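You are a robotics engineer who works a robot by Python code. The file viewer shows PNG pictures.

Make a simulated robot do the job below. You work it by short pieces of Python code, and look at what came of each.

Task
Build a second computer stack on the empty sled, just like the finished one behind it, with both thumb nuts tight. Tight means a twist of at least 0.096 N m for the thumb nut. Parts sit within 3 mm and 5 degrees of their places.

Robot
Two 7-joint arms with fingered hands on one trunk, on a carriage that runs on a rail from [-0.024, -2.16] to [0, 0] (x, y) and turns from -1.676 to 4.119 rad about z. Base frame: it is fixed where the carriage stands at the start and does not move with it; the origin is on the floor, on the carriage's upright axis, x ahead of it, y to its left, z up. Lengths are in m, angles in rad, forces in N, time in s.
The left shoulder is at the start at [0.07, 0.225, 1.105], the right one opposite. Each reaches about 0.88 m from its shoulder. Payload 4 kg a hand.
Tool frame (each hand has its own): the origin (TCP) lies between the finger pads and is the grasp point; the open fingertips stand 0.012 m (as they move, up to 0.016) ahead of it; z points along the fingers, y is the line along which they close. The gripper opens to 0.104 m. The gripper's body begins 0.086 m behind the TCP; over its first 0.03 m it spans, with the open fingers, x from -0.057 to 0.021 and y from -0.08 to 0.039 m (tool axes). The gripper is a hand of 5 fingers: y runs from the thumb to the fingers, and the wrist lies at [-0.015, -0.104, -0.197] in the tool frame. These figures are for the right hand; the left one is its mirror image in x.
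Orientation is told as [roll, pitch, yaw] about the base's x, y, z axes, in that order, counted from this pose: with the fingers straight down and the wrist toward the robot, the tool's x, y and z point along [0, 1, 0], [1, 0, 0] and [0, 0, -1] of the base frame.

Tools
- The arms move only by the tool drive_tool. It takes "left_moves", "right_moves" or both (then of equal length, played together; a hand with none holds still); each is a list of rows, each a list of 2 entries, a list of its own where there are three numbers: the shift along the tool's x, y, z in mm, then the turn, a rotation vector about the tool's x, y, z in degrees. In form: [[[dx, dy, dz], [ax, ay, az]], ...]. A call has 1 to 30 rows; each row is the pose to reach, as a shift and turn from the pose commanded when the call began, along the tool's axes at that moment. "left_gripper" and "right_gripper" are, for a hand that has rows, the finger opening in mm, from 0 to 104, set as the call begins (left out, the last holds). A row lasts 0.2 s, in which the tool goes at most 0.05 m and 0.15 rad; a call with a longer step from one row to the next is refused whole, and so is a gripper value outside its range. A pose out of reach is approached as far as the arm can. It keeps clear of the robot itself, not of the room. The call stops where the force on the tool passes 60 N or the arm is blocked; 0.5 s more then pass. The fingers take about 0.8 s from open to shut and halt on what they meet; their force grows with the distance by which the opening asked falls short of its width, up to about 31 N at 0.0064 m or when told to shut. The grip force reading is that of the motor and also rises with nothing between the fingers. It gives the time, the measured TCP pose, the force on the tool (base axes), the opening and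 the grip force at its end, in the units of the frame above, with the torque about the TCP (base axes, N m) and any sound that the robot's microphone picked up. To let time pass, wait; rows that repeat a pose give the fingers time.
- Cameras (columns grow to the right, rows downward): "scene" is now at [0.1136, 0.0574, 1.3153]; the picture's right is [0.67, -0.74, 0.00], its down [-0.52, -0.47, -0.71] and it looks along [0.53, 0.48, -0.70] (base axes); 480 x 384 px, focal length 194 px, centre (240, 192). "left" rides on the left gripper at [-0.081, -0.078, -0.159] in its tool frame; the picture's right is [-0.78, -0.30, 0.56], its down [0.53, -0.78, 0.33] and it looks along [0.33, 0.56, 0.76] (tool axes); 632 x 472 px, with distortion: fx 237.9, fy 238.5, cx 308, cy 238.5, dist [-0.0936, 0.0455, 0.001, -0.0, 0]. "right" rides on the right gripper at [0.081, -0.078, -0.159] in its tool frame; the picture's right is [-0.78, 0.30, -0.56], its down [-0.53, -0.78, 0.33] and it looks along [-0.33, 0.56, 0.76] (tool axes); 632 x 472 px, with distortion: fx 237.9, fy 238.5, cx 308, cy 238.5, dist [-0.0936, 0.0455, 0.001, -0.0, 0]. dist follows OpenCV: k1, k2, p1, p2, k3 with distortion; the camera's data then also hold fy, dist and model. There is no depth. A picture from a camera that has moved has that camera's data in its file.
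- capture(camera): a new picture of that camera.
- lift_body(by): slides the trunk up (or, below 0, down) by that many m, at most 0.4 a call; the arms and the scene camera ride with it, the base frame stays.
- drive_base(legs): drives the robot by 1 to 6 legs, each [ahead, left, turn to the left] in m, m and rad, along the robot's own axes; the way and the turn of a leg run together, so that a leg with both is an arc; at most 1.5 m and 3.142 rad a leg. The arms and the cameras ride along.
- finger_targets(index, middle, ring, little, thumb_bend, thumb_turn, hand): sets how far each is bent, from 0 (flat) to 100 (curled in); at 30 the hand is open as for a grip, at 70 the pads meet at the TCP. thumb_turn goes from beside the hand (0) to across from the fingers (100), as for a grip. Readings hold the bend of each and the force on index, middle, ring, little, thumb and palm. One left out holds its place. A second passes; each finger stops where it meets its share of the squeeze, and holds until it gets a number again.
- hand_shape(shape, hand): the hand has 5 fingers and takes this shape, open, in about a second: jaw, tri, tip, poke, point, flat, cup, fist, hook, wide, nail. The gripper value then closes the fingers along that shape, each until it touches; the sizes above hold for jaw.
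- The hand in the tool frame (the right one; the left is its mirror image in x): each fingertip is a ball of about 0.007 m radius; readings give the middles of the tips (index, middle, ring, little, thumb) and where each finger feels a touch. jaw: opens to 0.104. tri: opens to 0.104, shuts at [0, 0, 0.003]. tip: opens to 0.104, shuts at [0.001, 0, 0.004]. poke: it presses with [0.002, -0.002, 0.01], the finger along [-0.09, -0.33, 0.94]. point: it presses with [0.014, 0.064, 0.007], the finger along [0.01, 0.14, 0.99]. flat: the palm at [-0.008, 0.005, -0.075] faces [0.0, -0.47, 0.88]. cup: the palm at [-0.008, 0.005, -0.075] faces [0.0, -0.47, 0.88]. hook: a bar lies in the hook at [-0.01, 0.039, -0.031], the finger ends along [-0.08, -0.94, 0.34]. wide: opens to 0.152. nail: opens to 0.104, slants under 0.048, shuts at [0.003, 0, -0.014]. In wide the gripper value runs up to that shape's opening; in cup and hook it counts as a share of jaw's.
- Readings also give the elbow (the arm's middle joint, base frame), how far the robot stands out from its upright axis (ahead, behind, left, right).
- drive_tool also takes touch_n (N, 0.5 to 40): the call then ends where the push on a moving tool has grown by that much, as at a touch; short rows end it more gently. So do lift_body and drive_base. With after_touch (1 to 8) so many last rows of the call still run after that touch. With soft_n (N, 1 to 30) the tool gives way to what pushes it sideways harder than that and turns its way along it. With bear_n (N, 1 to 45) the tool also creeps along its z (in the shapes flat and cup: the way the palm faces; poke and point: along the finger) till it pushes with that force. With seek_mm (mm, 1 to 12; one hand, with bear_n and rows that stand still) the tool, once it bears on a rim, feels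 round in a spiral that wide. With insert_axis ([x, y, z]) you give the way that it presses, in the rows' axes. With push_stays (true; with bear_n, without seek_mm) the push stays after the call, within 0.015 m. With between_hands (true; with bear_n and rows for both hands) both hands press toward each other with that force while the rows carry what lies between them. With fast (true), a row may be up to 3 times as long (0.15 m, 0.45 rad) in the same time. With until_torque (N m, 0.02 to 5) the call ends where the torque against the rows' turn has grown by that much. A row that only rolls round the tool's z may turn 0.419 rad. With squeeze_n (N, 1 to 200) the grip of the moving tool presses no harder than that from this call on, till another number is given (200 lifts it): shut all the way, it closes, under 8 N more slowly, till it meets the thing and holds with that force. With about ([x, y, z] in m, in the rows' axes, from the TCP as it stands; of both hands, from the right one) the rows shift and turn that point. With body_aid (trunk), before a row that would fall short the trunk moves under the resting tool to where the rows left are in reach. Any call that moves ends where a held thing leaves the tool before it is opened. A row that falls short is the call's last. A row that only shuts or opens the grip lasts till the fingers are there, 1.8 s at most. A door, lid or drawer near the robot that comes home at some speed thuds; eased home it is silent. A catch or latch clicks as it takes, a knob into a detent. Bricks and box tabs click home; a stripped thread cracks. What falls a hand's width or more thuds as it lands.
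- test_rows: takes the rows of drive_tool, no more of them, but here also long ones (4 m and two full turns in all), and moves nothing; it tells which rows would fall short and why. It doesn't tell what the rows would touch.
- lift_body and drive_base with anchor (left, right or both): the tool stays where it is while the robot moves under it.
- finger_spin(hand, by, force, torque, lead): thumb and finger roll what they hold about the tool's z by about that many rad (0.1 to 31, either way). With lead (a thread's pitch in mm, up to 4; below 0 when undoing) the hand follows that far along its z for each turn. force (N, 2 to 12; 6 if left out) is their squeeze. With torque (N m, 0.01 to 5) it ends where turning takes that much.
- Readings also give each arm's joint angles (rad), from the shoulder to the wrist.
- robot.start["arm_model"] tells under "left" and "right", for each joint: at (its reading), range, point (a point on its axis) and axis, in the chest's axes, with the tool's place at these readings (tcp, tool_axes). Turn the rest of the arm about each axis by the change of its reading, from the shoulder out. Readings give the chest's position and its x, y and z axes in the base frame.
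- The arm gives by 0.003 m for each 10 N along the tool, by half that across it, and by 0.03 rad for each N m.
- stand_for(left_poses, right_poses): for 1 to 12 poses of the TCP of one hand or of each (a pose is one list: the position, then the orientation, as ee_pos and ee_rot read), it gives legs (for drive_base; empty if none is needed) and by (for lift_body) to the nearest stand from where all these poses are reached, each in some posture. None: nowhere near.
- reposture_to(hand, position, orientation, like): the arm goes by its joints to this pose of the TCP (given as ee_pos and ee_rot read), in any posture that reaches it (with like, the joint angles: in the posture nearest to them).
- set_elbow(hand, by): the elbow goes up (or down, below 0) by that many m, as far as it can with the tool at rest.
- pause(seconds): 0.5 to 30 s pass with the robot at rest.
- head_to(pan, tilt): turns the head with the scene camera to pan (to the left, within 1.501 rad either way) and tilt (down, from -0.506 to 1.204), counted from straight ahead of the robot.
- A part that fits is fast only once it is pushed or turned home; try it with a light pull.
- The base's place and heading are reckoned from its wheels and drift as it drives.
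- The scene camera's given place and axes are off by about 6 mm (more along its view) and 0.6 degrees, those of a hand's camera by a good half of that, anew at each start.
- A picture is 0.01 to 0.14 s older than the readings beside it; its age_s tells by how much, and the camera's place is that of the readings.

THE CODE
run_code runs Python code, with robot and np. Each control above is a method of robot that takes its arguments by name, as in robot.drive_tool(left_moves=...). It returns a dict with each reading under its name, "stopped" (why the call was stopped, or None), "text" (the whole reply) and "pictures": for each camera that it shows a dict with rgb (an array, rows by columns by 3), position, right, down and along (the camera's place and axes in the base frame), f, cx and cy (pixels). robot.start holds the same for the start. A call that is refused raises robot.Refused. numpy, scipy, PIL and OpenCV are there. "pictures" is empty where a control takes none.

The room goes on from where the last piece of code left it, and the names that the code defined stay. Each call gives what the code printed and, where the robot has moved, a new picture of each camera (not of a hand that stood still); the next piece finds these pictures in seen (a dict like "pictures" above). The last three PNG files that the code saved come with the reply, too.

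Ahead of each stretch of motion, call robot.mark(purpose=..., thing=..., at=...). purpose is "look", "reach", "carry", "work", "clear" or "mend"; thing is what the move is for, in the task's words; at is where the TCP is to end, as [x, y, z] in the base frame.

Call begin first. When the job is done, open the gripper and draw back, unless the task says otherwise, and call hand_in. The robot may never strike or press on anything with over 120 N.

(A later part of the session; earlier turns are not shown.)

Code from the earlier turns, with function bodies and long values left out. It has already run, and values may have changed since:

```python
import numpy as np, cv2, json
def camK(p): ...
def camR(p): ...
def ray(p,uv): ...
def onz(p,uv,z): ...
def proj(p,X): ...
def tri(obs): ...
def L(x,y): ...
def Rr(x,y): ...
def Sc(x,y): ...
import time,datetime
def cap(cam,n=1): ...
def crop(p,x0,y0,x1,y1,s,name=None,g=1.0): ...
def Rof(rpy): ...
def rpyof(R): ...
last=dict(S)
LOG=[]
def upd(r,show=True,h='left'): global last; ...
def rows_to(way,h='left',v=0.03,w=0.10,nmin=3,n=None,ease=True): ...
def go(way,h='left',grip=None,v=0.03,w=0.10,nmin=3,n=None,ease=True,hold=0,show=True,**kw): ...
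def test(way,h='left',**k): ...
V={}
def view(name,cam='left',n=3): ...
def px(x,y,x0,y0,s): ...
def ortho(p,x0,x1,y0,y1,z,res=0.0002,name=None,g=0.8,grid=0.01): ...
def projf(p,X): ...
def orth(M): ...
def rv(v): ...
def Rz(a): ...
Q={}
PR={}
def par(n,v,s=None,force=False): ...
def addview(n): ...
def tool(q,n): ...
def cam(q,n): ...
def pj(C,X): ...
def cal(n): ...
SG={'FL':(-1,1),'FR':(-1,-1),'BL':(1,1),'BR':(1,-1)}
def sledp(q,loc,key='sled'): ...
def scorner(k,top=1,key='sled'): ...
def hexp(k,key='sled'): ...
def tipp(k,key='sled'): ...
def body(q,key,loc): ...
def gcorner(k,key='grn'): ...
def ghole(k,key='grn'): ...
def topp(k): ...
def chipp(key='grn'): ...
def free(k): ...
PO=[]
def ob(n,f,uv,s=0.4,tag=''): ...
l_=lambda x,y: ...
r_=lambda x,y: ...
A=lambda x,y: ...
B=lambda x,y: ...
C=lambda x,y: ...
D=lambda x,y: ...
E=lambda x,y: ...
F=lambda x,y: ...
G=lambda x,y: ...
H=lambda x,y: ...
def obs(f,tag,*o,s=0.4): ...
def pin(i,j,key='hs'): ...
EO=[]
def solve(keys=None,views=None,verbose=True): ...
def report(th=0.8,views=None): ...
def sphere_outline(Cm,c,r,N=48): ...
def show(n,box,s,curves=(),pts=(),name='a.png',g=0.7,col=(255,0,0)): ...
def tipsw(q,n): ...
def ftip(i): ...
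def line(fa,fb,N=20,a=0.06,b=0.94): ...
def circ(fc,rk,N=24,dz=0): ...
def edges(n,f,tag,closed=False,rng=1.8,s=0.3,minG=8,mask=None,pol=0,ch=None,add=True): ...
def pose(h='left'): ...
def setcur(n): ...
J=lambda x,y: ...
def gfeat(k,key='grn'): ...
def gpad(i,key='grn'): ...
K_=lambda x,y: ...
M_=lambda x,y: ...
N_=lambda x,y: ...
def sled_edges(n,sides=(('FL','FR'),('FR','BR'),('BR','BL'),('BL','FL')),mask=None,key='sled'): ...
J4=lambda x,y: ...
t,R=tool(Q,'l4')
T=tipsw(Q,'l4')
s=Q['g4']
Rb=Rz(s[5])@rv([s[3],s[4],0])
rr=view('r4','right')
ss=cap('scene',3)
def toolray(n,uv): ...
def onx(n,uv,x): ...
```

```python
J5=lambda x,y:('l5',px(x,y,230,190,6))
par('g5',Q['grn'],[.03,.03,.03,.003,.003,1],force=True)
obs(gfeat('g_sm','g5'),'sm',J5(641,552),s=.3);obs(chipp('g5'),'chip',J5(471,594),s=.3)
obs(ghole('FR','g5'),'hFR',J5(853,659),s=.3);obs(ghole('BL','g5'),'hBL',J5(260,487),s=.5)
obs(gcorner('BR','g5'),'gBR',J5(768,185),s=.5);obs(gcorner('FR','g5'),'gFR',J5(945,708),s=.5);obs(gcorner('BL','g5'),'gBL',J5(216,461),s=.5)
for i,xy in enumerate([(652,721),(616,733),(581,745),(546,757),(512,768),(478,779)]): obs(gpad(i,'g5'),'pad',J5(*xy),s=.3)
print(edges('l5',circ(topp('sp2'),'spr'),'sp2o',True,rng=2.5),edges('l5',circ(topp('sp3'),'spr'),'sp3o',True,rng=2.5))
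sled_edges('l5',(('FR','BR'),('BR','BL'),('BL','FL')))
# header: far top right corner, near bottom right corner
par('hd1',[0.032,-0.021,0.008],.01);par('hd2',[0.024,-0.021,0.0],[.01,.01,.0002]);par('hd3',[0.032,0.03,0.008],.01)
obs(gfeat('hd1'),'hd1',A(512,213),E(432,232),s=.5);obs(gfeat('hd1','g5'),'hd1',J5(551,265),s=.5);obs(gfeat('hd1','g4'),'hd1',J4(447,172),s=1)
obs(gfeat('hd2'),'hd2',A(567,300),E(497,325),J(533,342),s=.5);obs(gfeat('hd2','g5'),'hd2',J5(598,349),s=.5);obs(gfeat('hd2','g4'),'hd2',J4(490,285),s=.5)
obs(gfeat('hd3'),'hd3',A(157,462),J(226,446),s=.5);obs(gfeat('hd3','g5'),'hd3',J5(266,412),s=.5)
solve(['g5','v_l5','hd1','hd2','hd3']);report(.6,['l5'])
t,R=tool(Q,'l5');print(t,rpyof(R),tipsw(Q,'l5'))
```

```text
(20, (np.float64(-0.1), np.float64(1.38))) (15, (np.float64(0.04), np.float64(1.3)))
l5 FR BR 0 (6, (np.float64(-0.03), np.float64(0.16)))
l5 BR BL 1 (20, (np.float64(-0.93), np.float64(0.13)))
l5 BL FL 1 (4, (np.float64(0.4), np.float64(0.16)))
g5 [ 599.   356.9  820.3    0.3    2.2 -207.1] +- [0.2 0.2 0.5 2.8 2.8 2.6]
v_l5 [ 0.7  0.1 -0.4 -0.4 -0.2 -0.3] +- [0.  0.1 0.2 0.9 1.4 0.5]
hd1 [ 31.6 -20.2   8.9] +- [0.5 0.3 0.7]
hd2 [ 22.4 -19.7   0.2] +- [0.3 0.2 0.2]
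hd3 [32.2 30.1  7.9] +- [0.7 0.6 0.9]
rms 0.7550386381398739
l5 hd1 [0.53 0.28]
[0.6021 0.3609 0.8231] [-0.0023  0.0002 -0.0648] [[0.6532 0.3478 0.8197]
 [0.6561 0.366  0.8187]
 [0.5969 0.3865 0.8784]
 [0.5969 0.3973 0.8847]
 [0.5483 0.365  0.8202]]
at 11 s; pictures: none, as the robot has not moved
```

```python
setcur('l5')
tgt=body(Q,'g5',[-0.001,-0.0015,0])[0];tgt[2]=0.8260
robot.mark(purpose="mend",thing="green computer board (grip anew)",at=tgt.tolist())
go([(tgt,(0,-0.058,Q['g5'][5]))],grip=78,n=3)
r=upd(robot.drive_tool(left_moves=[[[0,0,0],[0,0,0]]],left_gripper=60,squeeze_n=4))
print([l for l in r['text'].split('\n') if l.startswith('left')])
l6=view('l6');addview('l6')
show('l6',(230,190,420,380),6,[line(gcorner(a,'g5'),gcorner(b,'g5'))(Q,'l6') for a,b in(('FL','FR'),('FR','BR'),('BR','BL'),('BL','FL'))],[tipsw(Q,'l6')]);
print(tipsw(Q,'l6'))
```

```text
t 12.5 stopped None
   ee_pos [0.5974, 0.3548, 0.826];   ee_rot [0.007, -0.056, -0.202];   contact_force [0.0, 0.7, 0.5];   torque [0.0, 0.0, -0.01];   finger_gap 0.0772;   grip_force 0.1;   finger forces [0.1, 0.1, 0.0, 0.0, 0.1, 0.1];   elbow [0.197, 0.4574, 0.8948];
   extra {"left joints allow a turn about the tool's z of": [2.967, -3.665]}
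t 13.7 stopped None
   ee_pos [0.5974, 0.3549, 0.8265];   ee_rot [0.007, -0.056, -0.2];   contact_force [-0.3, -0.8, 1.0];   torque [-0.02, -0.03, 0.0];   finger_gap 0.0641;   grip_force 4.1;   finger forces [1.4, 1.9, 0.0, 0.1, 3.2, 0.0];   elbow [0.197, 0.4574, 0.8948];
   extra {'left_mean force': [-0.05, 0.04, -0.12], 'left_touch': [[-0.0085, 0.0336, 0.0061], [0.0082, 0.034, 0.006], None, None, [-0.0005, -0.0342, 0.0024]], 'right_mean force': [-0.08, 0.2, 0.09], "left joints allow a turn about the tool's z of": [2.967, -3.665]}
['left_ee_pos: [0.5974, 0.3549, 0.8265]', 'left_ee_rot: [0.007, -0.056, -0.2]', 'left_contact_force: [-0.3, -0.8, 1.0]', 'left_mean force: [-0.05, 0.04, -0.12]', 'left_torque: [-0.02, -0.03, 0.0]', 'left_finger_gap: 0.0641', 'left_grip_force: 4.1', 'left_shape: tri', 'left_bend: [45.0, 45.0, 98.0, 99.0, 46.0, 99.0]', 'left_finger forces: [1.4, 1.9, 0.0, 0.1, 3.2, 0.0]', 'left_fingertips: [[-0.0093, 0.0389, 0.0039], [0.0099, 0.0386, 0.0046], [0.0252, -0.0075, -0.0596], [0.0357, -0.0079, -0.0659], [0.0, -0.04, 0.003]]', 'left_touch: [[-0.0085, 0.0336, 0.0061], [0.0082, 0.034, 0.006], -, -, [-0.0005, -0.0342, 0.0024]]', 'left_joint angles: [0.466, 0.773, -0.199, 1.733, 0.822, -1.3, 0.073]', 'left_elbow: [0.197, 0.4574, 0.8948]', "left joints allow a turn about the tool's z of: [2.967, -3.665]"]
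[[0.6337 0.3383 0.8245]
 [0.6372 0.3572 0.8239]
 [0.5915 0.3817 0.8854]
 [0.5929 0.3921 0.8918]
 [0.5583 0.3632 0.821 ]]
at 14 s; pictures: scene, left, a.png
```

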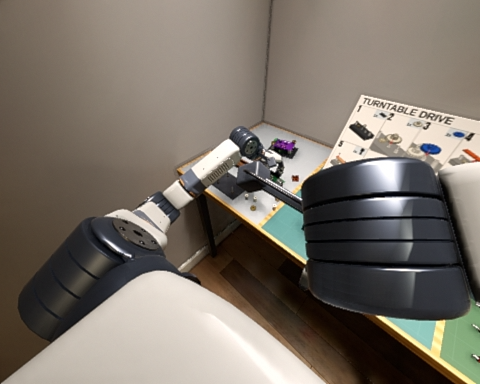

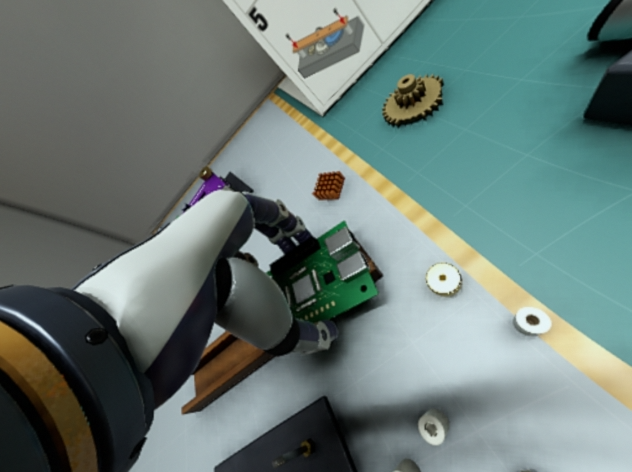

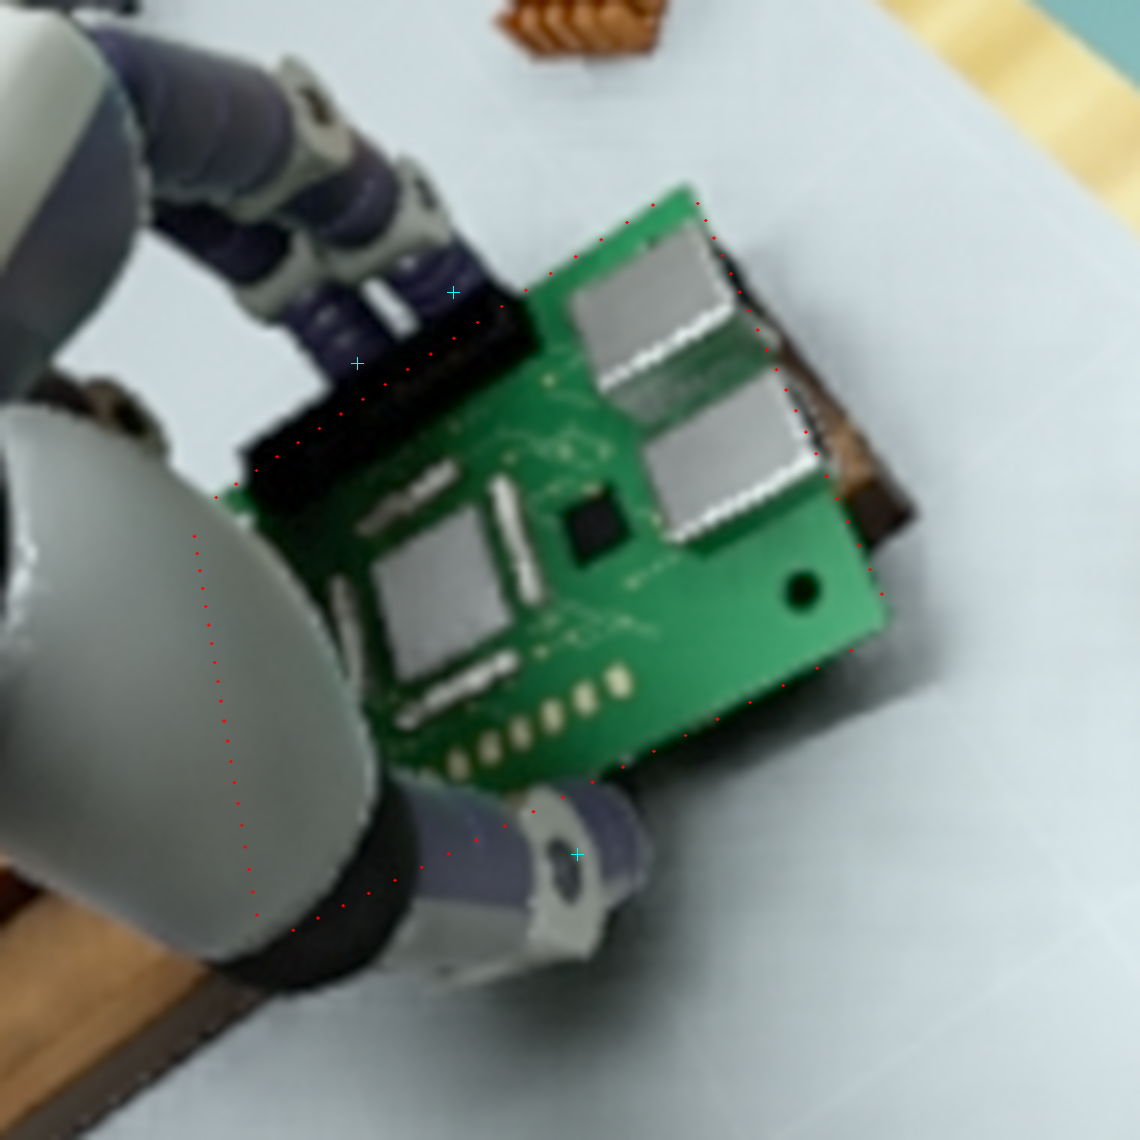

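```python
def brief(h='left'):
    print('   tips',last[h+'_fingertips'][:2],last[h+'_fingertips'][4],'touch',LOG[-1].get(h+'_touch'))
robot.mark(purpose="carry",thing="green computer board",at=[0.484,0.461,0.853])
t,R=pose()
rows=[[[0,0,0],[0,0,0]]]+rows_to([(t+[0,0,0.03],None)],n=4)
r=upd(robot.drive_tool(left_moves=rows,squeeze_n=6));brief()
l7=view('l7');addview('l7')
crop(l7,230,190,420,380,6,'a.png',.7);
```

```text
t 15.2 stopped None
   ee_pos [0.5975, 0.3572, 0.858];   ee_rot [0.007, -0.056, -0.2];   contact_force [0.6, 0.4, -0.6];   torque [0.0, -0.02, 0.0];   finger_gap 0.0563;   grip_force 0.8;   finger forces [0.8, 0.8, 0.1, 0.0, 1.5, 0.0];   elbow [0.2096, 0.4623, 0.9084];
   extra {'left_touch': [[-0.0095, 0.0296, 0.0014], [0.0084, 0.0301, 0.0022], None, None, [0.0007, -0.0342, -0.0152]], "left joints allow a turn about the tool's z of": [2.967, -2.793]}
   tips [[-0.0085, 0.0347, 0.0037], [0.008, 0.0352, 0.0035]] [0.0, -0.0364, 0.0025] touch [[-0.0095, 0.0296, 0.0014], [0.0084, 0.0301, 0.0022], None, None, [0.0007, -0.0342, -0.0152]]
at 15 s; pictures: scene, left, a.png
```

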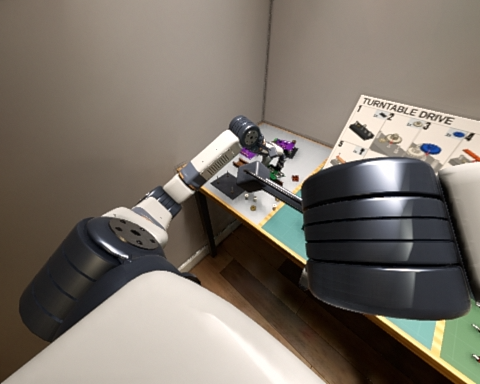

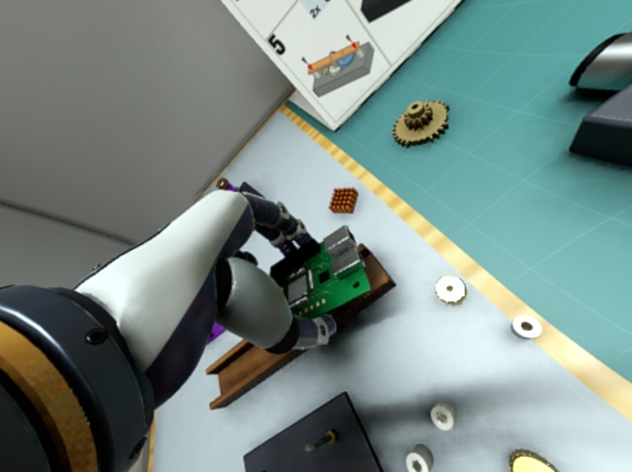

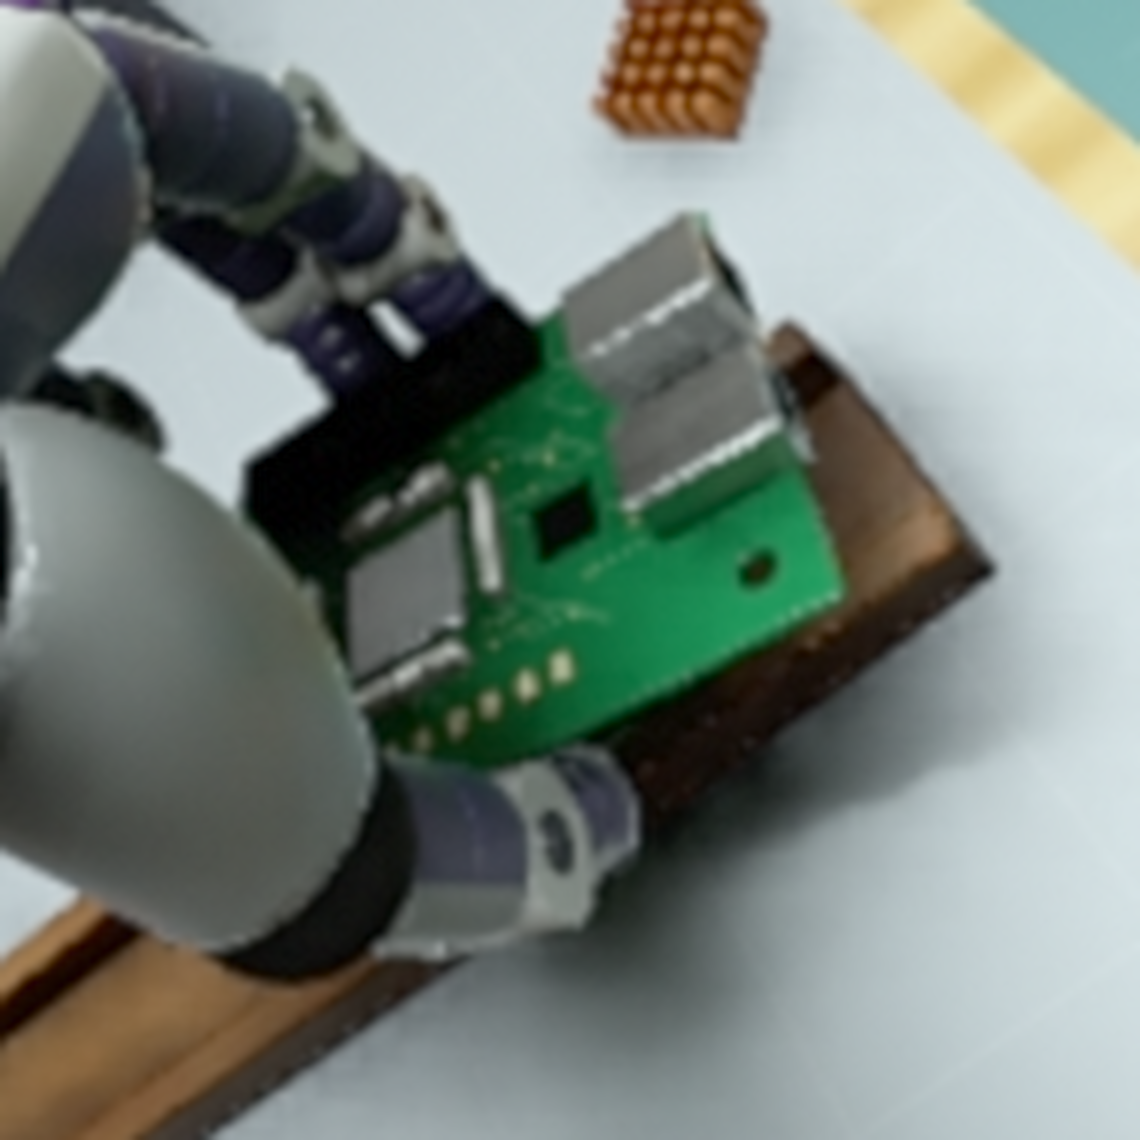

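```python
J7=lambda x,y:('l7',px(x,y,230,190,6))
par('g7',[0.6,0.357,0.86,0,0.25,-0.2],[.03,.03,.03,1,1,1],force=True)
obs(gfeat('g_sm','g7'),'sm',J7(565,520),s=.3);obs(chipp('g7'),'chip',J7(406,592),s=.4)
obs(ghole('FR','g7'),'hFR',J7(757,569),s=.3)
obs(gcorner('FR','g7'),'gFR',J7(845,593),s=.5);obs(gcorner('BR','g7'),'gBR',J7(703,211),s=1)
for i,xy in enumerate([(561,667),(527,686),(491,705),(457,722),(423,740)]): obs(gpad(i,'g7'),'pad',J7(*xy),s=.3)
obs(gfeat('hd3','g7'),'hd3',J7(243,467),s=.5);obs(gfeat('hd2','g7'),'hd2',J7(541,371),s=.6)
solve(['g7'],['l7']);report(.5,['l7'])
def inb(key,X): s=Q[key];Rb=Rz(s[5])@rv([s[3],s[4],0]);return ((np.atleast_2d(X)-s[:3])@Rb*1000).round(1)
t,R=tool(Q,'l7');print(t,rpyof(R))
print('tips',inb('g7',tipsw(Q,'l7')))
tc=np.array([x for x in LOG[-1]['left_touch'] if x is not None]);print('touch',inb('g7',t+tc@R.T))
show('l7',(230,190,420,380),6,[line(gcorner(a,'g7'),gcorner(b,'g7'))(Q,'l7') for a,b in(('FL','FR'),('FR','BR'),('BR','BL'),('BL','FL'))],[tipsw(Q,'l7')],g=.5);
rr=view('r7','right');crop(rr,120,20,220,120,11,'b.png',.6);
# stud width
def studsil(k,side,z0,z1,key='sled'):
    def f(q,n):
        b=hexp(k,key)(q,n)[0];d=b-cam(q,n)[0];a=np.array([-d[1],d[0],0]);a/=np.linalg.norm(a)
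        return b+side*q['rs'][0]*a+np.linspace(z0,z1,8)[:,None]*[0,0,1]
    return f
par('rs',0.0018,.002)
cs=[studsil(k,s,.004,.028)(Q,'l3') for k in('BL','BR') for s in(-1,1)]
show('l3',(190,410,315,472),9,cs,[],'c.png',.5);
```

```text
g7 [ 597.4  358.5  859.5   29.8  304.6 -193.7] +- [0.4 0.3 0.6 8.7 7.7 4.1]
rms 0.4663297095377197
l7 gFR [-0.47 -0.51]
l7 hd2 [ 0.75 -0.25]
[0.5974 0.3563 0.8576] [ 0.0053 -0.0559 -0.2006]
tips [[ 34.7 -10.8   7.3]
 [ 35.2   5.7   7.3]
 [-25.   24.   49.7]
 [-28.2  35.8  55.4]
 [-32.2  -2.2 -16.8]]
touch [[ 29.1 -11.7   7.7]
 [ 30.    6.2   6.7]
 [-36.4  -1.1   0.5]]
at 15 s; pictures: a.png, b.png, c.png
```

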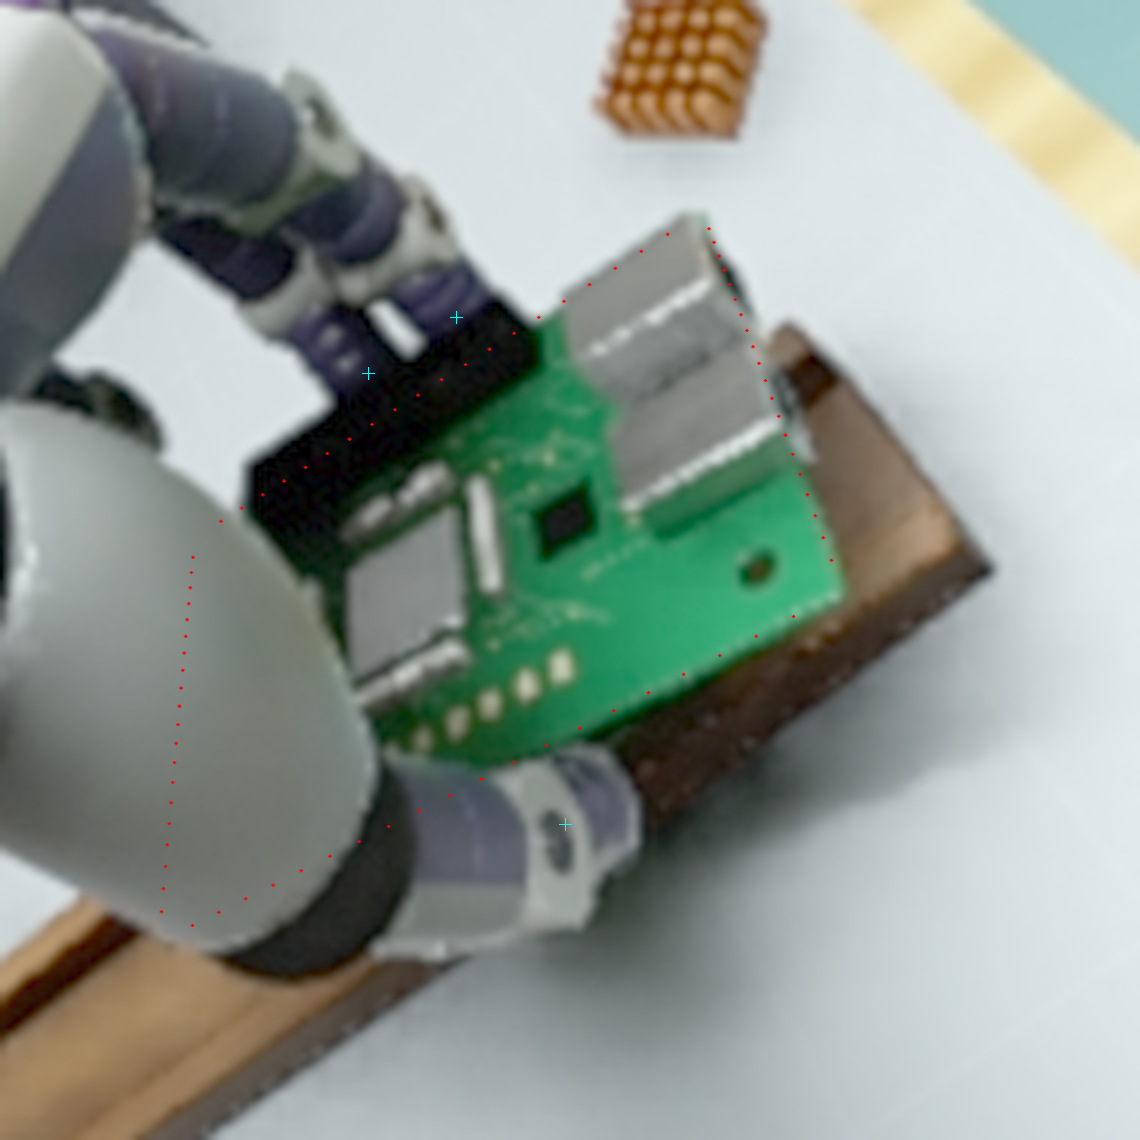

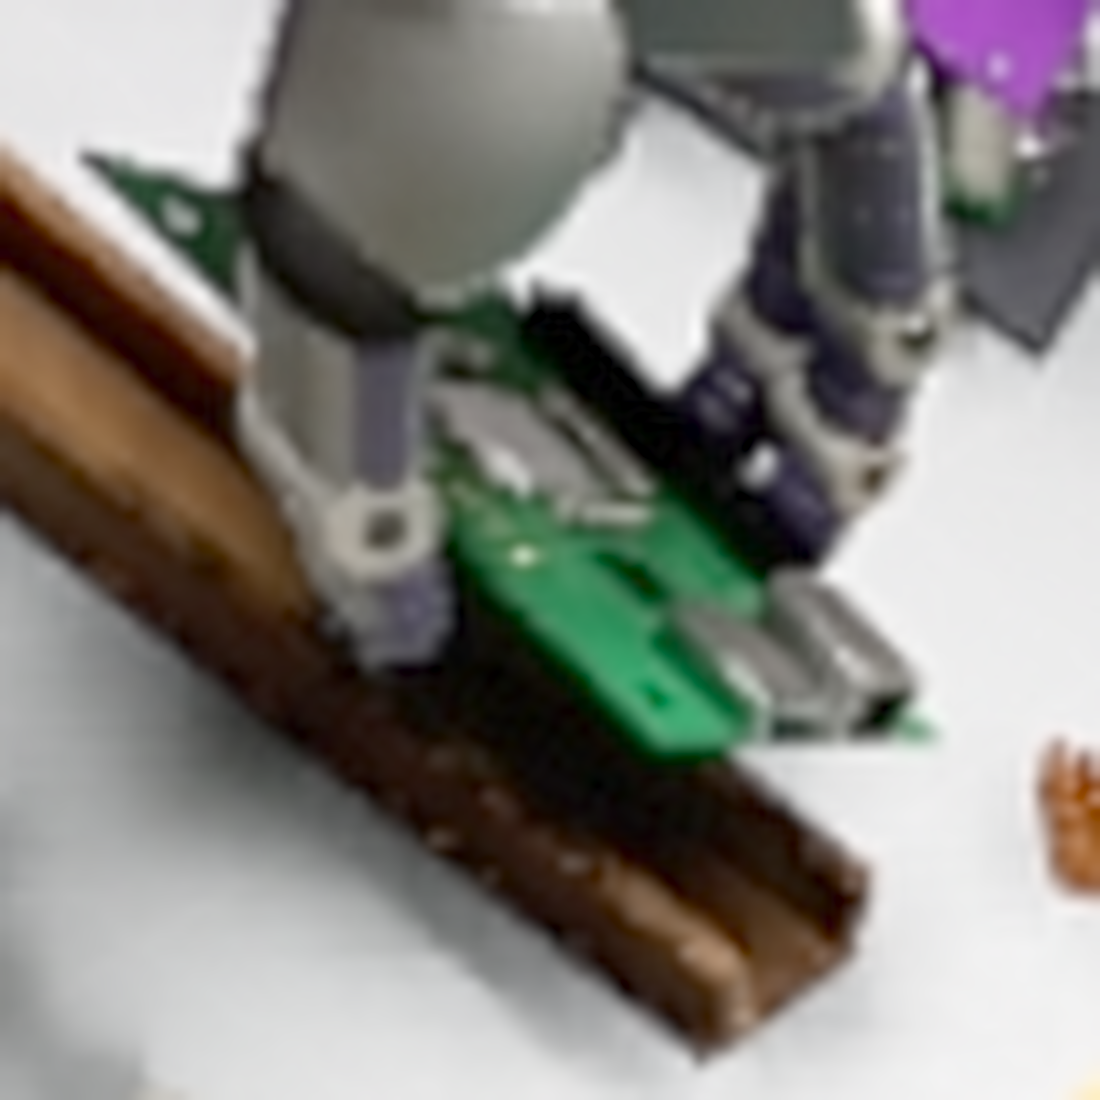

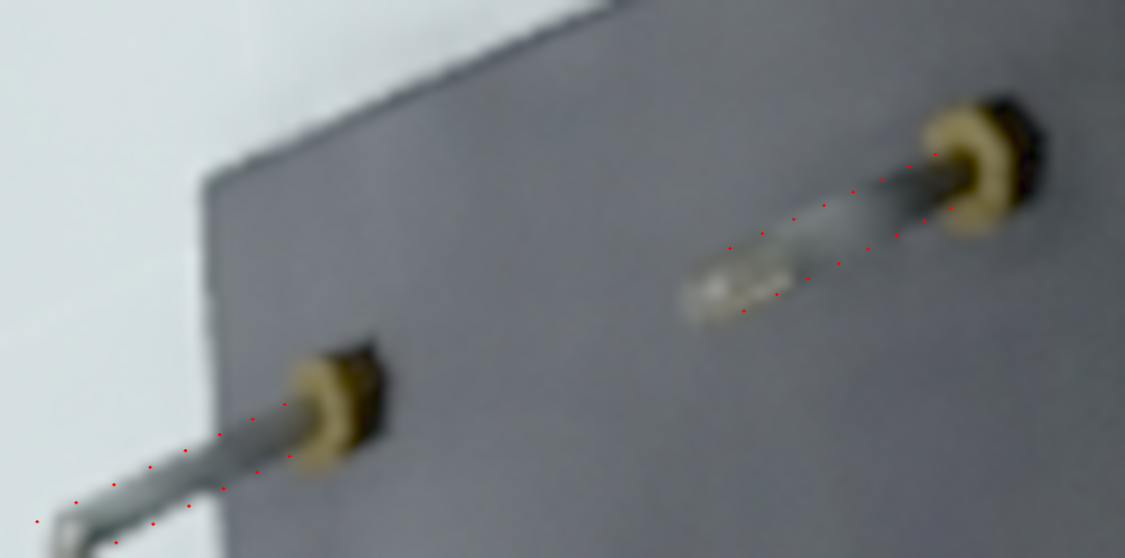

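```python
XO=[]
from scipy.sparse import lil_matrix
class Spy(dict):
    def __getitem__(s,k): s.used.add(k); return dict.__getitem__(s,k)
def solve(keys=None,views=None,verbose=True,it=15):
    keys=list(Q) if keys is None else list(keys)
    blocks=[]
    byv={}
    for o in PO:
        if views is None or o[0] in views: blocks.append((lambda q,Cs,o=o:(pj(Cs(q,o[0]),o[1](q,o[0]))[0]-o[2])/o[3],o[0]))
    for o in EO:
        if views is None or o[0] in views: blocks.append((lambda q,Cs,o=o:((pj(Cs(q,o[0]),o[1](q,o[0])[o[2]])-o[3])*o[4]).sum(1)/o[5],o[0]))
    for n,f,t in XO:
        if views is None or n in views: blocks.append((lambda q,Cs,f=f:np.atleast_1d(f(q)),n))
    use=[];bl=[]
    for b,n in blocks:
        sp=Spy(Q);sp.used=set();b(sp,cam)
        if sp.used&set(keys): use.append(sp.used);bl.append(b)
    def mk():
        c={}
        def Cs(q,n):
            if n not in c:c[n]=cam(q,n)
            return c[n]
        return Cs
    sl={};i=0
    for k in keys: sl[k]=slice(i,i+len(Q[k]));i+=len(Q[k])
    N=i;pm=np.concatenate([PR[k][0] for k in keys]);ps=np.concatenate([PR[k][1] for k in keys])
    dep={k:[j for j,u in enumerate(use) if k in u] for k in keys}
    for _ in range(it):
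        Cs=mk();r0=[b(Q,Cs) for b in bl];off=np.r_[0,np.cumsum([len(r) for r in r0])];r=np.concatenate(r0)
        Jm=np.zeros((len(r),N))
        for k in keys:
            for a in range(len(Q[k])):
                q=dict(Q);q[k]=Q[k].copy();q[k][a]+=1e-6;Cs=mk()
                for j in dep[k]: Jm[off[j]:off[j+1],sl[k].start+a]=(bl[j](q,Cs)-r0[j])/1e-6
        w=1/np.sqrt(1+r*r/4);x=np.concatenate([Q[k] for k in keys])
        Hh=Jm.T@(Jm*w[:,None])+np.diag(1/ps**2);dx=-np.linalg.solve(Hh,Jm.T@(w*r)+(x-pm)/ps**2)
        for k in keys: Q[k]=Q[k]+dx[sl[k]]
        if abs(dx).max()<2e-5:break
    sd=np.sqrt(np.diag(np.linalg.inv(Hh)))
    for k in keys:
        if verbose is True or (verbose and k in verbose): print(k,(Q[k]*1000).round(1),'+-',(sd[sl[k]]*1000).round(1))
    if verbose: print('rms',np.sqrt(np.mean(r**2)).round(2),len(r))
J6=lambda x,y:('l6',px(x,y,230,190,6))
par('g6',Q['g5'],[.03,.03,.03,.004,.004,1],force=True)
obs(gfeat('g_sm','g6'),'sm',J6(596,527),s=.3);obs(chipp('g6'),'chip',J6(442,593),s=.3);obs(ghole('FR','g6'),'hFR',J6(802,590),s=.3)
obs(gcorner('BR','g6'),'gBR',J6(690,182),s=.5);obs(gcorner('FR','g6'),'gFR',J6(886,620),s=.5)
for i,xy in enumerate([(619,681),(585,699),(553,716),(521,733),(490,749),(459,766)]): obs(gpad(i,'g6'),'pad',J6(*xy),s=.3)
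for n in('l6','l7'):
    for k in('sp2','sp3'):
        for _ in range(2): e=edges(n,circ(topp(k),'spr'),k+'o',True,rng=2.5)
        print(n,k,e)
    sled_edges(n,(('FR','BR'),('BR','BL')))
def touchb(q,n,key,tc):
    t,R=tool(q,n);s=q[key];Rb=Rz(s[5])@rv([s[3],s[4],0]);return (t+np.array(tc)@R.T-s[:3])@Rb
t6=[[-0.0085,0.0336,0.0061],[0.0082,0.034,0.006],[-0.0005,-0.0342,0.0024]];t7=[[-0.0095,0.0296,0.0014],[0.0084,0.0301,0.0022],[0.0007,-0.0342,-0.0152]]
XO.append(('l6',lambda q:np.r_[(touchb(q,'l6','g6',t6)[:,0]-[.034,.034,-.034])/.0005,(touchb(q,'l6','g6',t6)[:,2]-[0,0,-.0008])/[.0005,.0005,.0008]],'touch'))
XO.append(('l7',lambda q:np.r_[(touchb(q,'l7','g7',t7)[:,0]-[.032,.032,-.034])/.0005,(touchb(q,'l7','g7',t7)[2,2]+.0008)/.0008],'touch'))
PO[:]=[(n,f,uv,2.0 if t=='ftip' else s,t) for n,f,uv,s,t in PO]
t0=time.time();solve();print(time.time()-t0);report(1.0)
for n,f,t in XO: print(n,f(Q).round(1))
```

```text
l6 sp2 (23, (np.float64(-0.06), np.float64(0.43)))
l6 sp3 (24, (np.float64(0.1), np.float64(0.48)))
l6 FR BR 0 (1, (np.float64(0.0), np.float64(0.0)))
l6 BR BL 1 (20, (np.float64(-0.35), np.float64(0.07)))
l7 sp2 (24, (np.float64(-0.14), np.float64(0.72)))
l7 sp3 (24, (np.float64(-0.05), np.float64(0.64)))
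l7 FR BR 0 (7, (np.float64(-0.77), np.float64(0.1)))
l7 BR BL 1 (20, (np.float64(-0.55), np.float64(0.08)))
m_left [-0.9 -1.2  5.2  0.8 -2.8 -5.6] +- [0.7 0.5 0.6 2.1 1.5 2.2]
m_right [ 2.4 -4.  -3.5 -0.1 -6.1  0.9] +- [1.5 1.6 1.7 2.9 3.1 3.2]
v_l0 [-0.   0.1 -0.6 -0.2  0.4  0.2] +- [0.5 0.5 0.5 1.3 1.3 1.1]
v_r0 [-0.2  0.1  0.1  0.3  0.1  0.1] +- [0.6 0.6 0.6 1.5 1.5 1.5]
v_l1 [-0.2  0.2 -0.   0.5 -0.5  0.3] +- [0.4 0.3 0.3 1.  1.2 0.8]
v_l2 [-0.3 -0.4  0.3  0.1  0.9  1. ] +- [0.3 0.3 0.3 1.  1.2 0.7]
zt [803.3] +- [0.7]
sled [481.4 460.  -29.6] +- [0.5 0.7 2.6]
sdim [47.9 63.9  3.5] +- [0.1 0.1 0.3]
pat [26. 40.] +- [0.1 0.1]
hexh [5.8] +- [0.2]
studh [31.3 37.3] +- [0.3 0.4]
grn [593.9 362.5 822.6   1.5   1.9 -64.6] +- [0.4 0.7 0.6 2.4 2.5 3.2]
gdim [33.8 48. ] +- [0.1 0.1]
rh [2.3] +- [0.]
sph [16.2] +- [0.2]
nuth [9.2] +- [0.5]
sp1 [471.6 366.5] +- [0.4 0.7]
sp2 [483.7 337.1] +- [0.4 0.7]
sp3 [497.7 264.8] +- [0.5 0.7]
sp4 [461.7 619.2] +- [0.9 1.1]
nut1 [448.2 316.8] +- [0.5 0.7]
nut2 [540.  279.5] +- [0.5 0.7]
chip [-2.8  5.9  0.9] +- [0.2 0.2 0.3]
fsled [822.5 445.9 221.7] +- [ 1.6  1.3 18.1]
hs [ 681.7  292.6    0.  -885.9] +- [ 1.6  0.7  0.1 12.2]
hsd [5.7 9. ] +- [0.1 1.6]
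v_l3 [-0.   0.2  0.2 -0.1 -0.6 -0.1] +- [0.3 0.3 0.3 1.  1.1 0.7]
g_sm [ -5.5 -18.5   0.2] +- [0.2 0.1 0.3]
g_pad0 [-25.4 -14.8   0.3] +- [0.1 0.1 0.1]
g_padd [5.] +- [0.]
spr [6.] +- [0.]
spri [2.3] +- [0.]
v_l4 [-0.  0. -0. -0.  0.  0.] +- [0.6 0.6 0.6 1.5 1.5 1.5]
g4 [ 600.1  355.2  839.4   86.7 -556.5 -257.2] +- [ 0.7  0.9  0.9  9.  14.4  5.6]
v_l5 [ 0.4  0.3 -0.3 -0.3 -0.  -0. ] +- [0.3 0.3 0.3 1.1 1.4 0.7]
g5 [ 596.7  355.9  822.8    0.5    2.1 -207.7] +- [0.4 0.7 0.7 2.8 2.8 3.8]
hd1 [ 31.6 -20.1   8.7] +- [0.5 0.3 0.8]
hd2 [ 22.3 -19.5   0.2] +- [0.3 0.2 0.2]
hd3 [32.2 30.3  7.4] +- [0.7 0.5 0.8]
v_l6 [ 0.1  0.   0.2  0.6 -0.6 -0.5] +- [0.3 0.3 0.3 1.4 1.4 0.7]
v_l7 [ 0.3 -0.5 -0.  -0.6 -0.1 -0.4] +- [0.3 0.3 0.3 1.3 1.4 0.7]
g7 [ 595.6  357.2  861.7   30.3  298.6 -196. ] +- [0.4 0.7 0.5 9.3 8.4 5.2]
rs [1.8] +- [2.]
g6 [ 597.9  356.2  822.6    0.6    6.2 -211.6] +- [0.4 0.7 0.4 3.8 3.6 4.8]
rms 0.95 1181
3.4960219860076904
l1 sFR [0.93 0.8 ]
l0 sFL [-0.82  1.18]
l1 sFL [-1.18  1.29]
l1 fFL [-1.07  1.08]
l2 ftip [-1.9  -2.63]
l0 ftip [-0.58 -3.05]
l3 ftip [1.97 0.28]
l4 hBL [0.4  1.13]
l4 hd1 [-2.22 -0.  ]
l2 hd2 [0.24 1.05]
l4 hd2 [-0.61 -7.12]
l6 gBR [-0.91 -0.45]
l6 [-0.7 -0.3 -0.7 -0.3  0.1  0.1]
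l7 [-0.9  0.9  0.1 -0.1]
at 15 s; pictures: none, as the robot has not moved
```

```python
PO[:]=[o for o in PO if not(o[0]=='l4' and o[4] in('hd1','hd2'))]
def Tb(key): s=Q[key];return s[:3].copy(),Rz(s[5])@rv([s[3],s[4],0])
def tool_for(key,n,pos,yaw,Rb2=None):
    t,R=tool(Q,n);b,Rb=Tb(key);D=(Rz(yaw) if Rb2 is None else Rb2)@Rb.T
    return np.array(pos)+D@(t-b),D@R
setcur('l7')
w1=tool_for('g7','l7',(0.590,0.365,0.880),-0.12)
print(w1[0],rpyof(w1[1]))
w2=tool_for('g7','l7',(0.4814,0.460,0.815),-0.03)
test([w1,w2])
robot.mark(purpose="carry",thing="green computer board",at=tool_for('g7','l7',(0.4814,0.460,0.86),-0.03)[0].tolist())
go([w1],grip=46,squeeze_n=5,w=0.07);brief()
l8=view('l8');addview('l8')
crop(l8,230,190,420,380,6,'a.png',.7);
```

```text
[0.5932 0.3635 0.8768] [-0.0256 -0.3548 -0.1187]
every row is in reach
left fingertips at the last pose, as now bent (base frame): [[0.519, 0.449, 0.819], [0.519, 0.467, 0.819], [0.46, 0.486, 0.862], [0.457, 0.497, 0.867], [0.452, 0.46, 0.795]]
t 17.0 stopped None
   ee_pos [0.5927, 0.3633, 0.8771];   ee_rot [-0.027, -0.361, -0.122];   contact_force [-0.5, 0.0, -0.2];   torque [0.05, -0.01, 0.03];   finger_gap 0.0529;   grip_force 4.5;   finger forces [2.6, 2.6, 0.1, 0.0, 5.2, 0.0];   elbow [0.1509, 0.4628, 0.8833];
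   extra {'left_touch': [[-0.0089, 0.0294, 0.0002], [0.0089, 0.0283, 0.0026], None, None, [-0.0005, -0.0346, -0.016]], "left joints allow a turn about the tool's z of": [3.316, -2.793]}
   tips [[-0.0086, 0.0339, 0.0044], [0.0089, 0.0333, 0.0034]] [0.0005, -0.0344, 0.0026] touch [[-0.0089, 0.0294, 0.0002], [0.0089, 0.0283, 0.0026], None, None, [-0.0005, -0.0346, -0.016]]
at 17 s; pictures: scene, left, a.png
```

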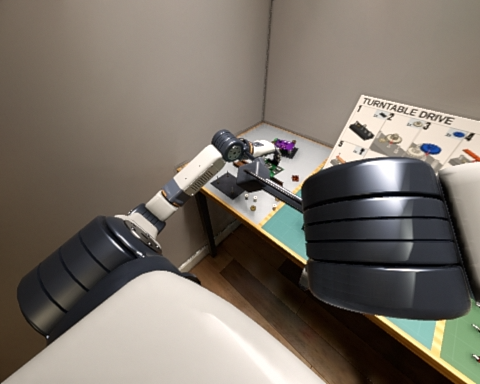

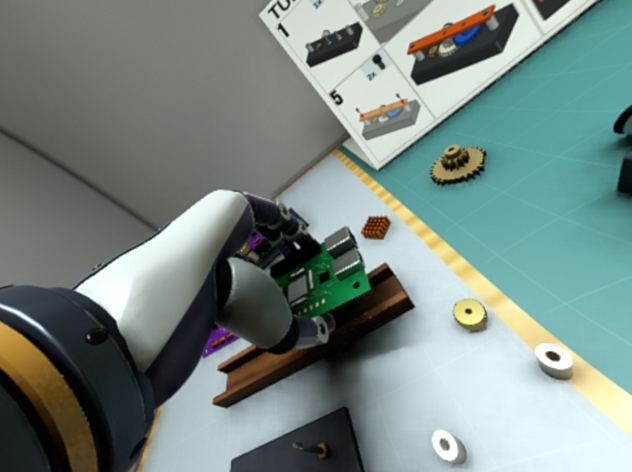

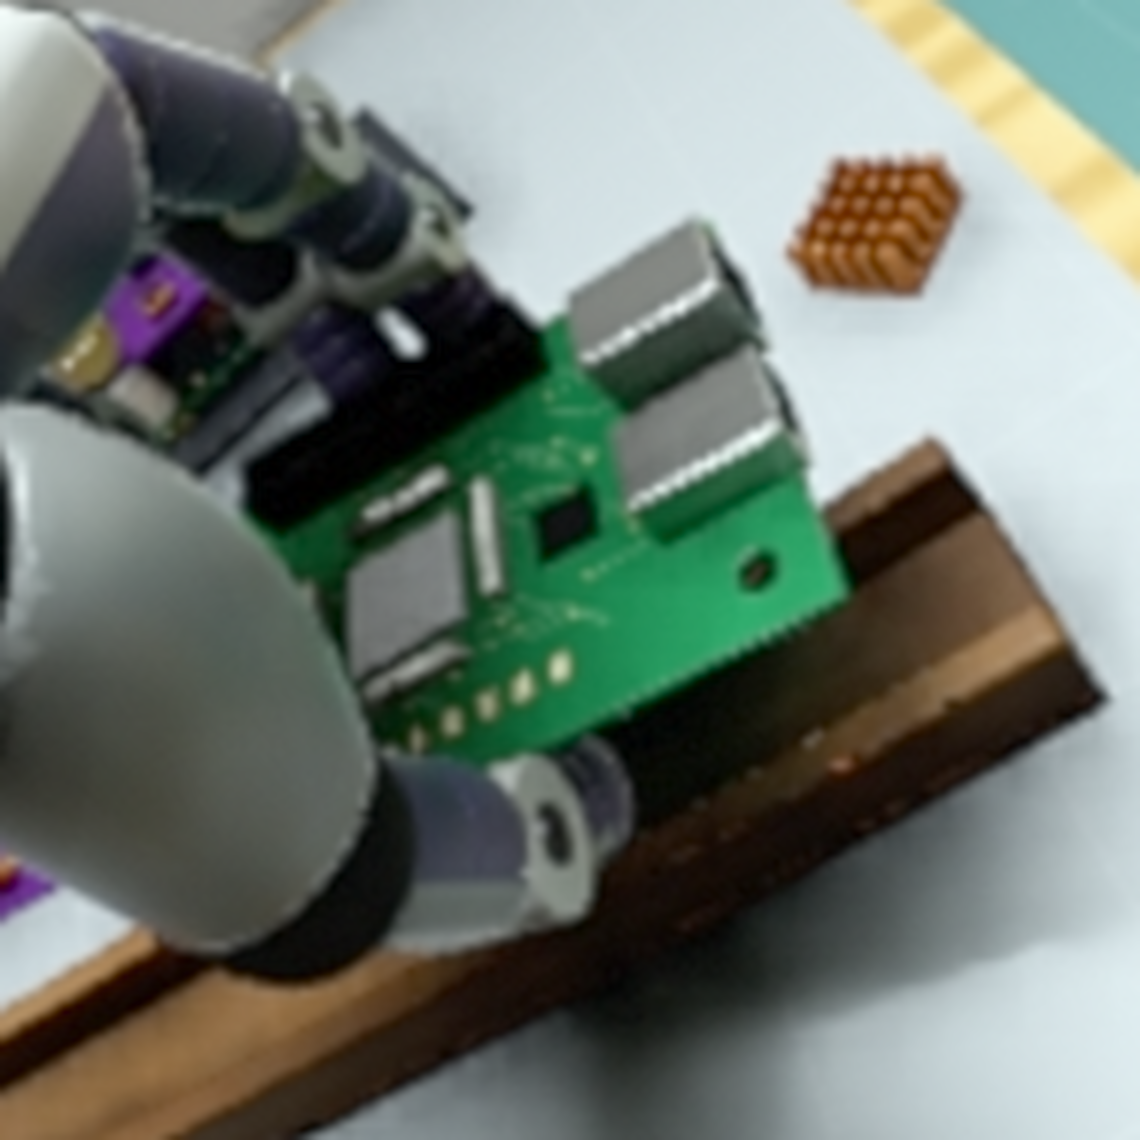

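```python
wa=tool_for('g7','l7',(0.497,0.448,0.878),-0.04)
wb=tool_for('g7','l7',(0.4814,0.460,0.858),-0.03)
go([wa,wb],v=0.02);brief()
l9=view('l9',n=5);addview('l9')
cs=[line(scorner(a),scorner(b))(Q,'l9') for a,b in(('FL','FR'),('FR','BR'),('BR','BL'),('BL','FL'))]
show('l9',(230,200,440,400),5.5,cs,[hexp(k)(Q,'l9') for k in SG]+[tipp(k)(Q,'l9') for k in SG],g=.55);
rr=view('r9','right');crop(rr,0,0,170,130,7,'b.png',.6);
```

```text
t 19.5 stopped None
   ee_pos [0.4832, 0.4587, 0.8534];   ee_rot [-0.025, -0.357, -0.03];   contact_force [-0.1, 0.1, -0.1];   torque [0.0, 0.01, 0.0];   finger_gap 0.0529;   grip_force 5.3;   finger forces [2.8, 2.5, 0.0, 0.0, 5.2, 0.0];   elbow [0.0215, 0.4778, 0.881];
   extra {'left_touch': [[-0.0084, 0.0299, 0.0007], [0.009, 0.0285, 0.0024], None, None, [0.0005, -0.0357, -0.017]], "left joints allow a turn about the tool's z of": [3.316, -4.712]}
   tips [[-0.0086, 0.0339, 0.0044], [0.0089, 0.0333, 0.0034]] [0.0005, -0.0344, 0.0026] touch [[-0.0084, 0.0299, 0.0007], [0.009, 0.0285, 0.0024], None, None, [0.0005, -0.0357, -0.017]]
at 20 s; pictures: scene, left, a.png, b.png
```

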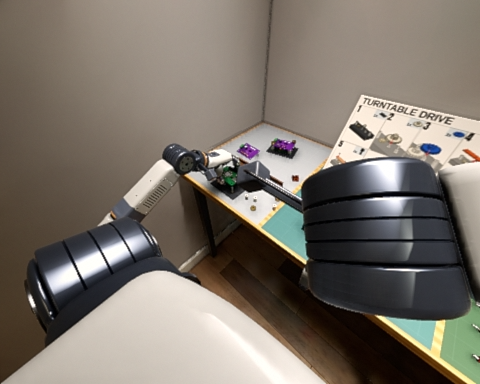

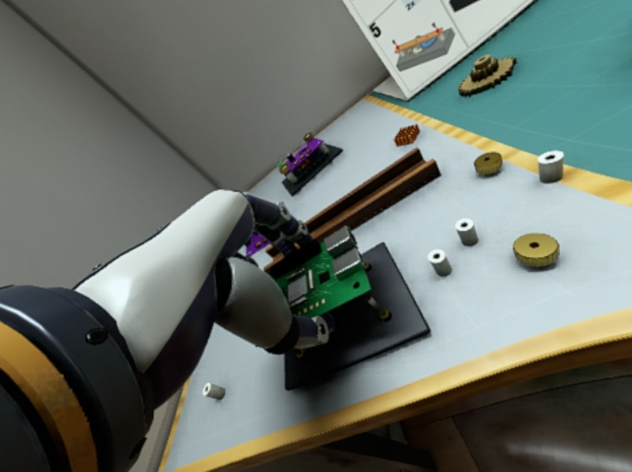

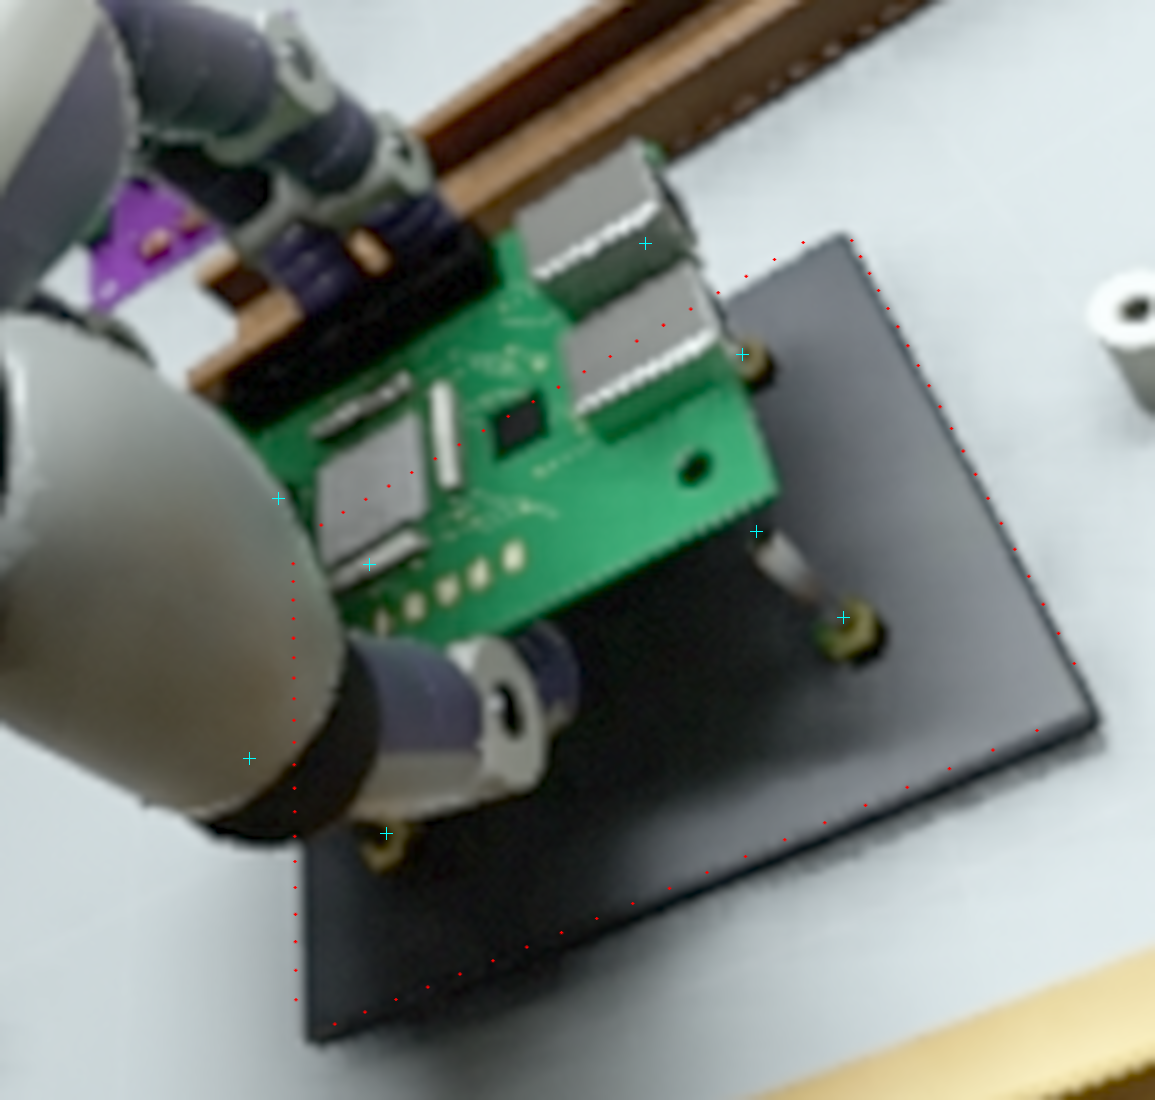

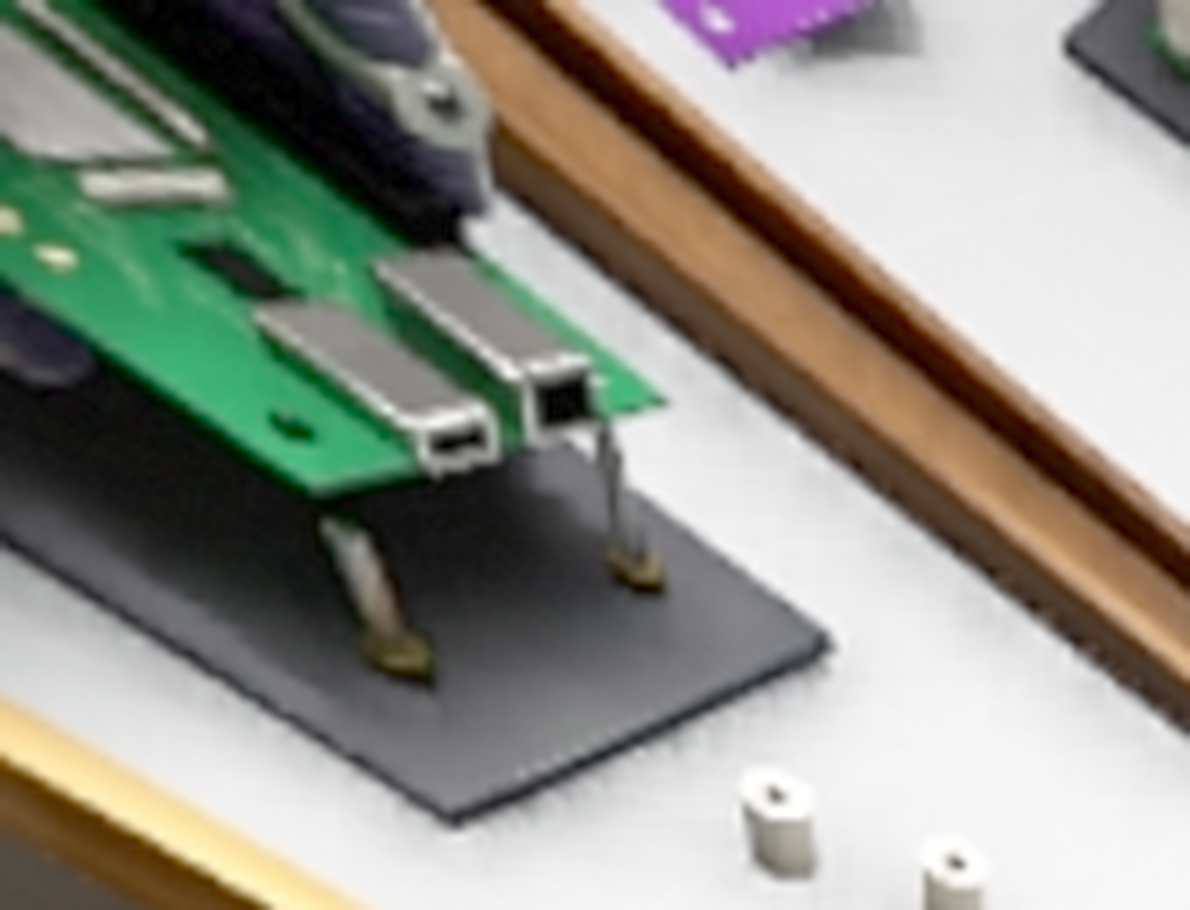

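```python
addview('r9')
crop(l9,275,220,405,335,9,'a.png',.6);crop(l9,275,295,440,400,7,'b.png',.45);crop(l9,415,140,575,285,7,'c.png',.8);
```

```text
at 20 s; pictures: a.png, b.png, c.png
```

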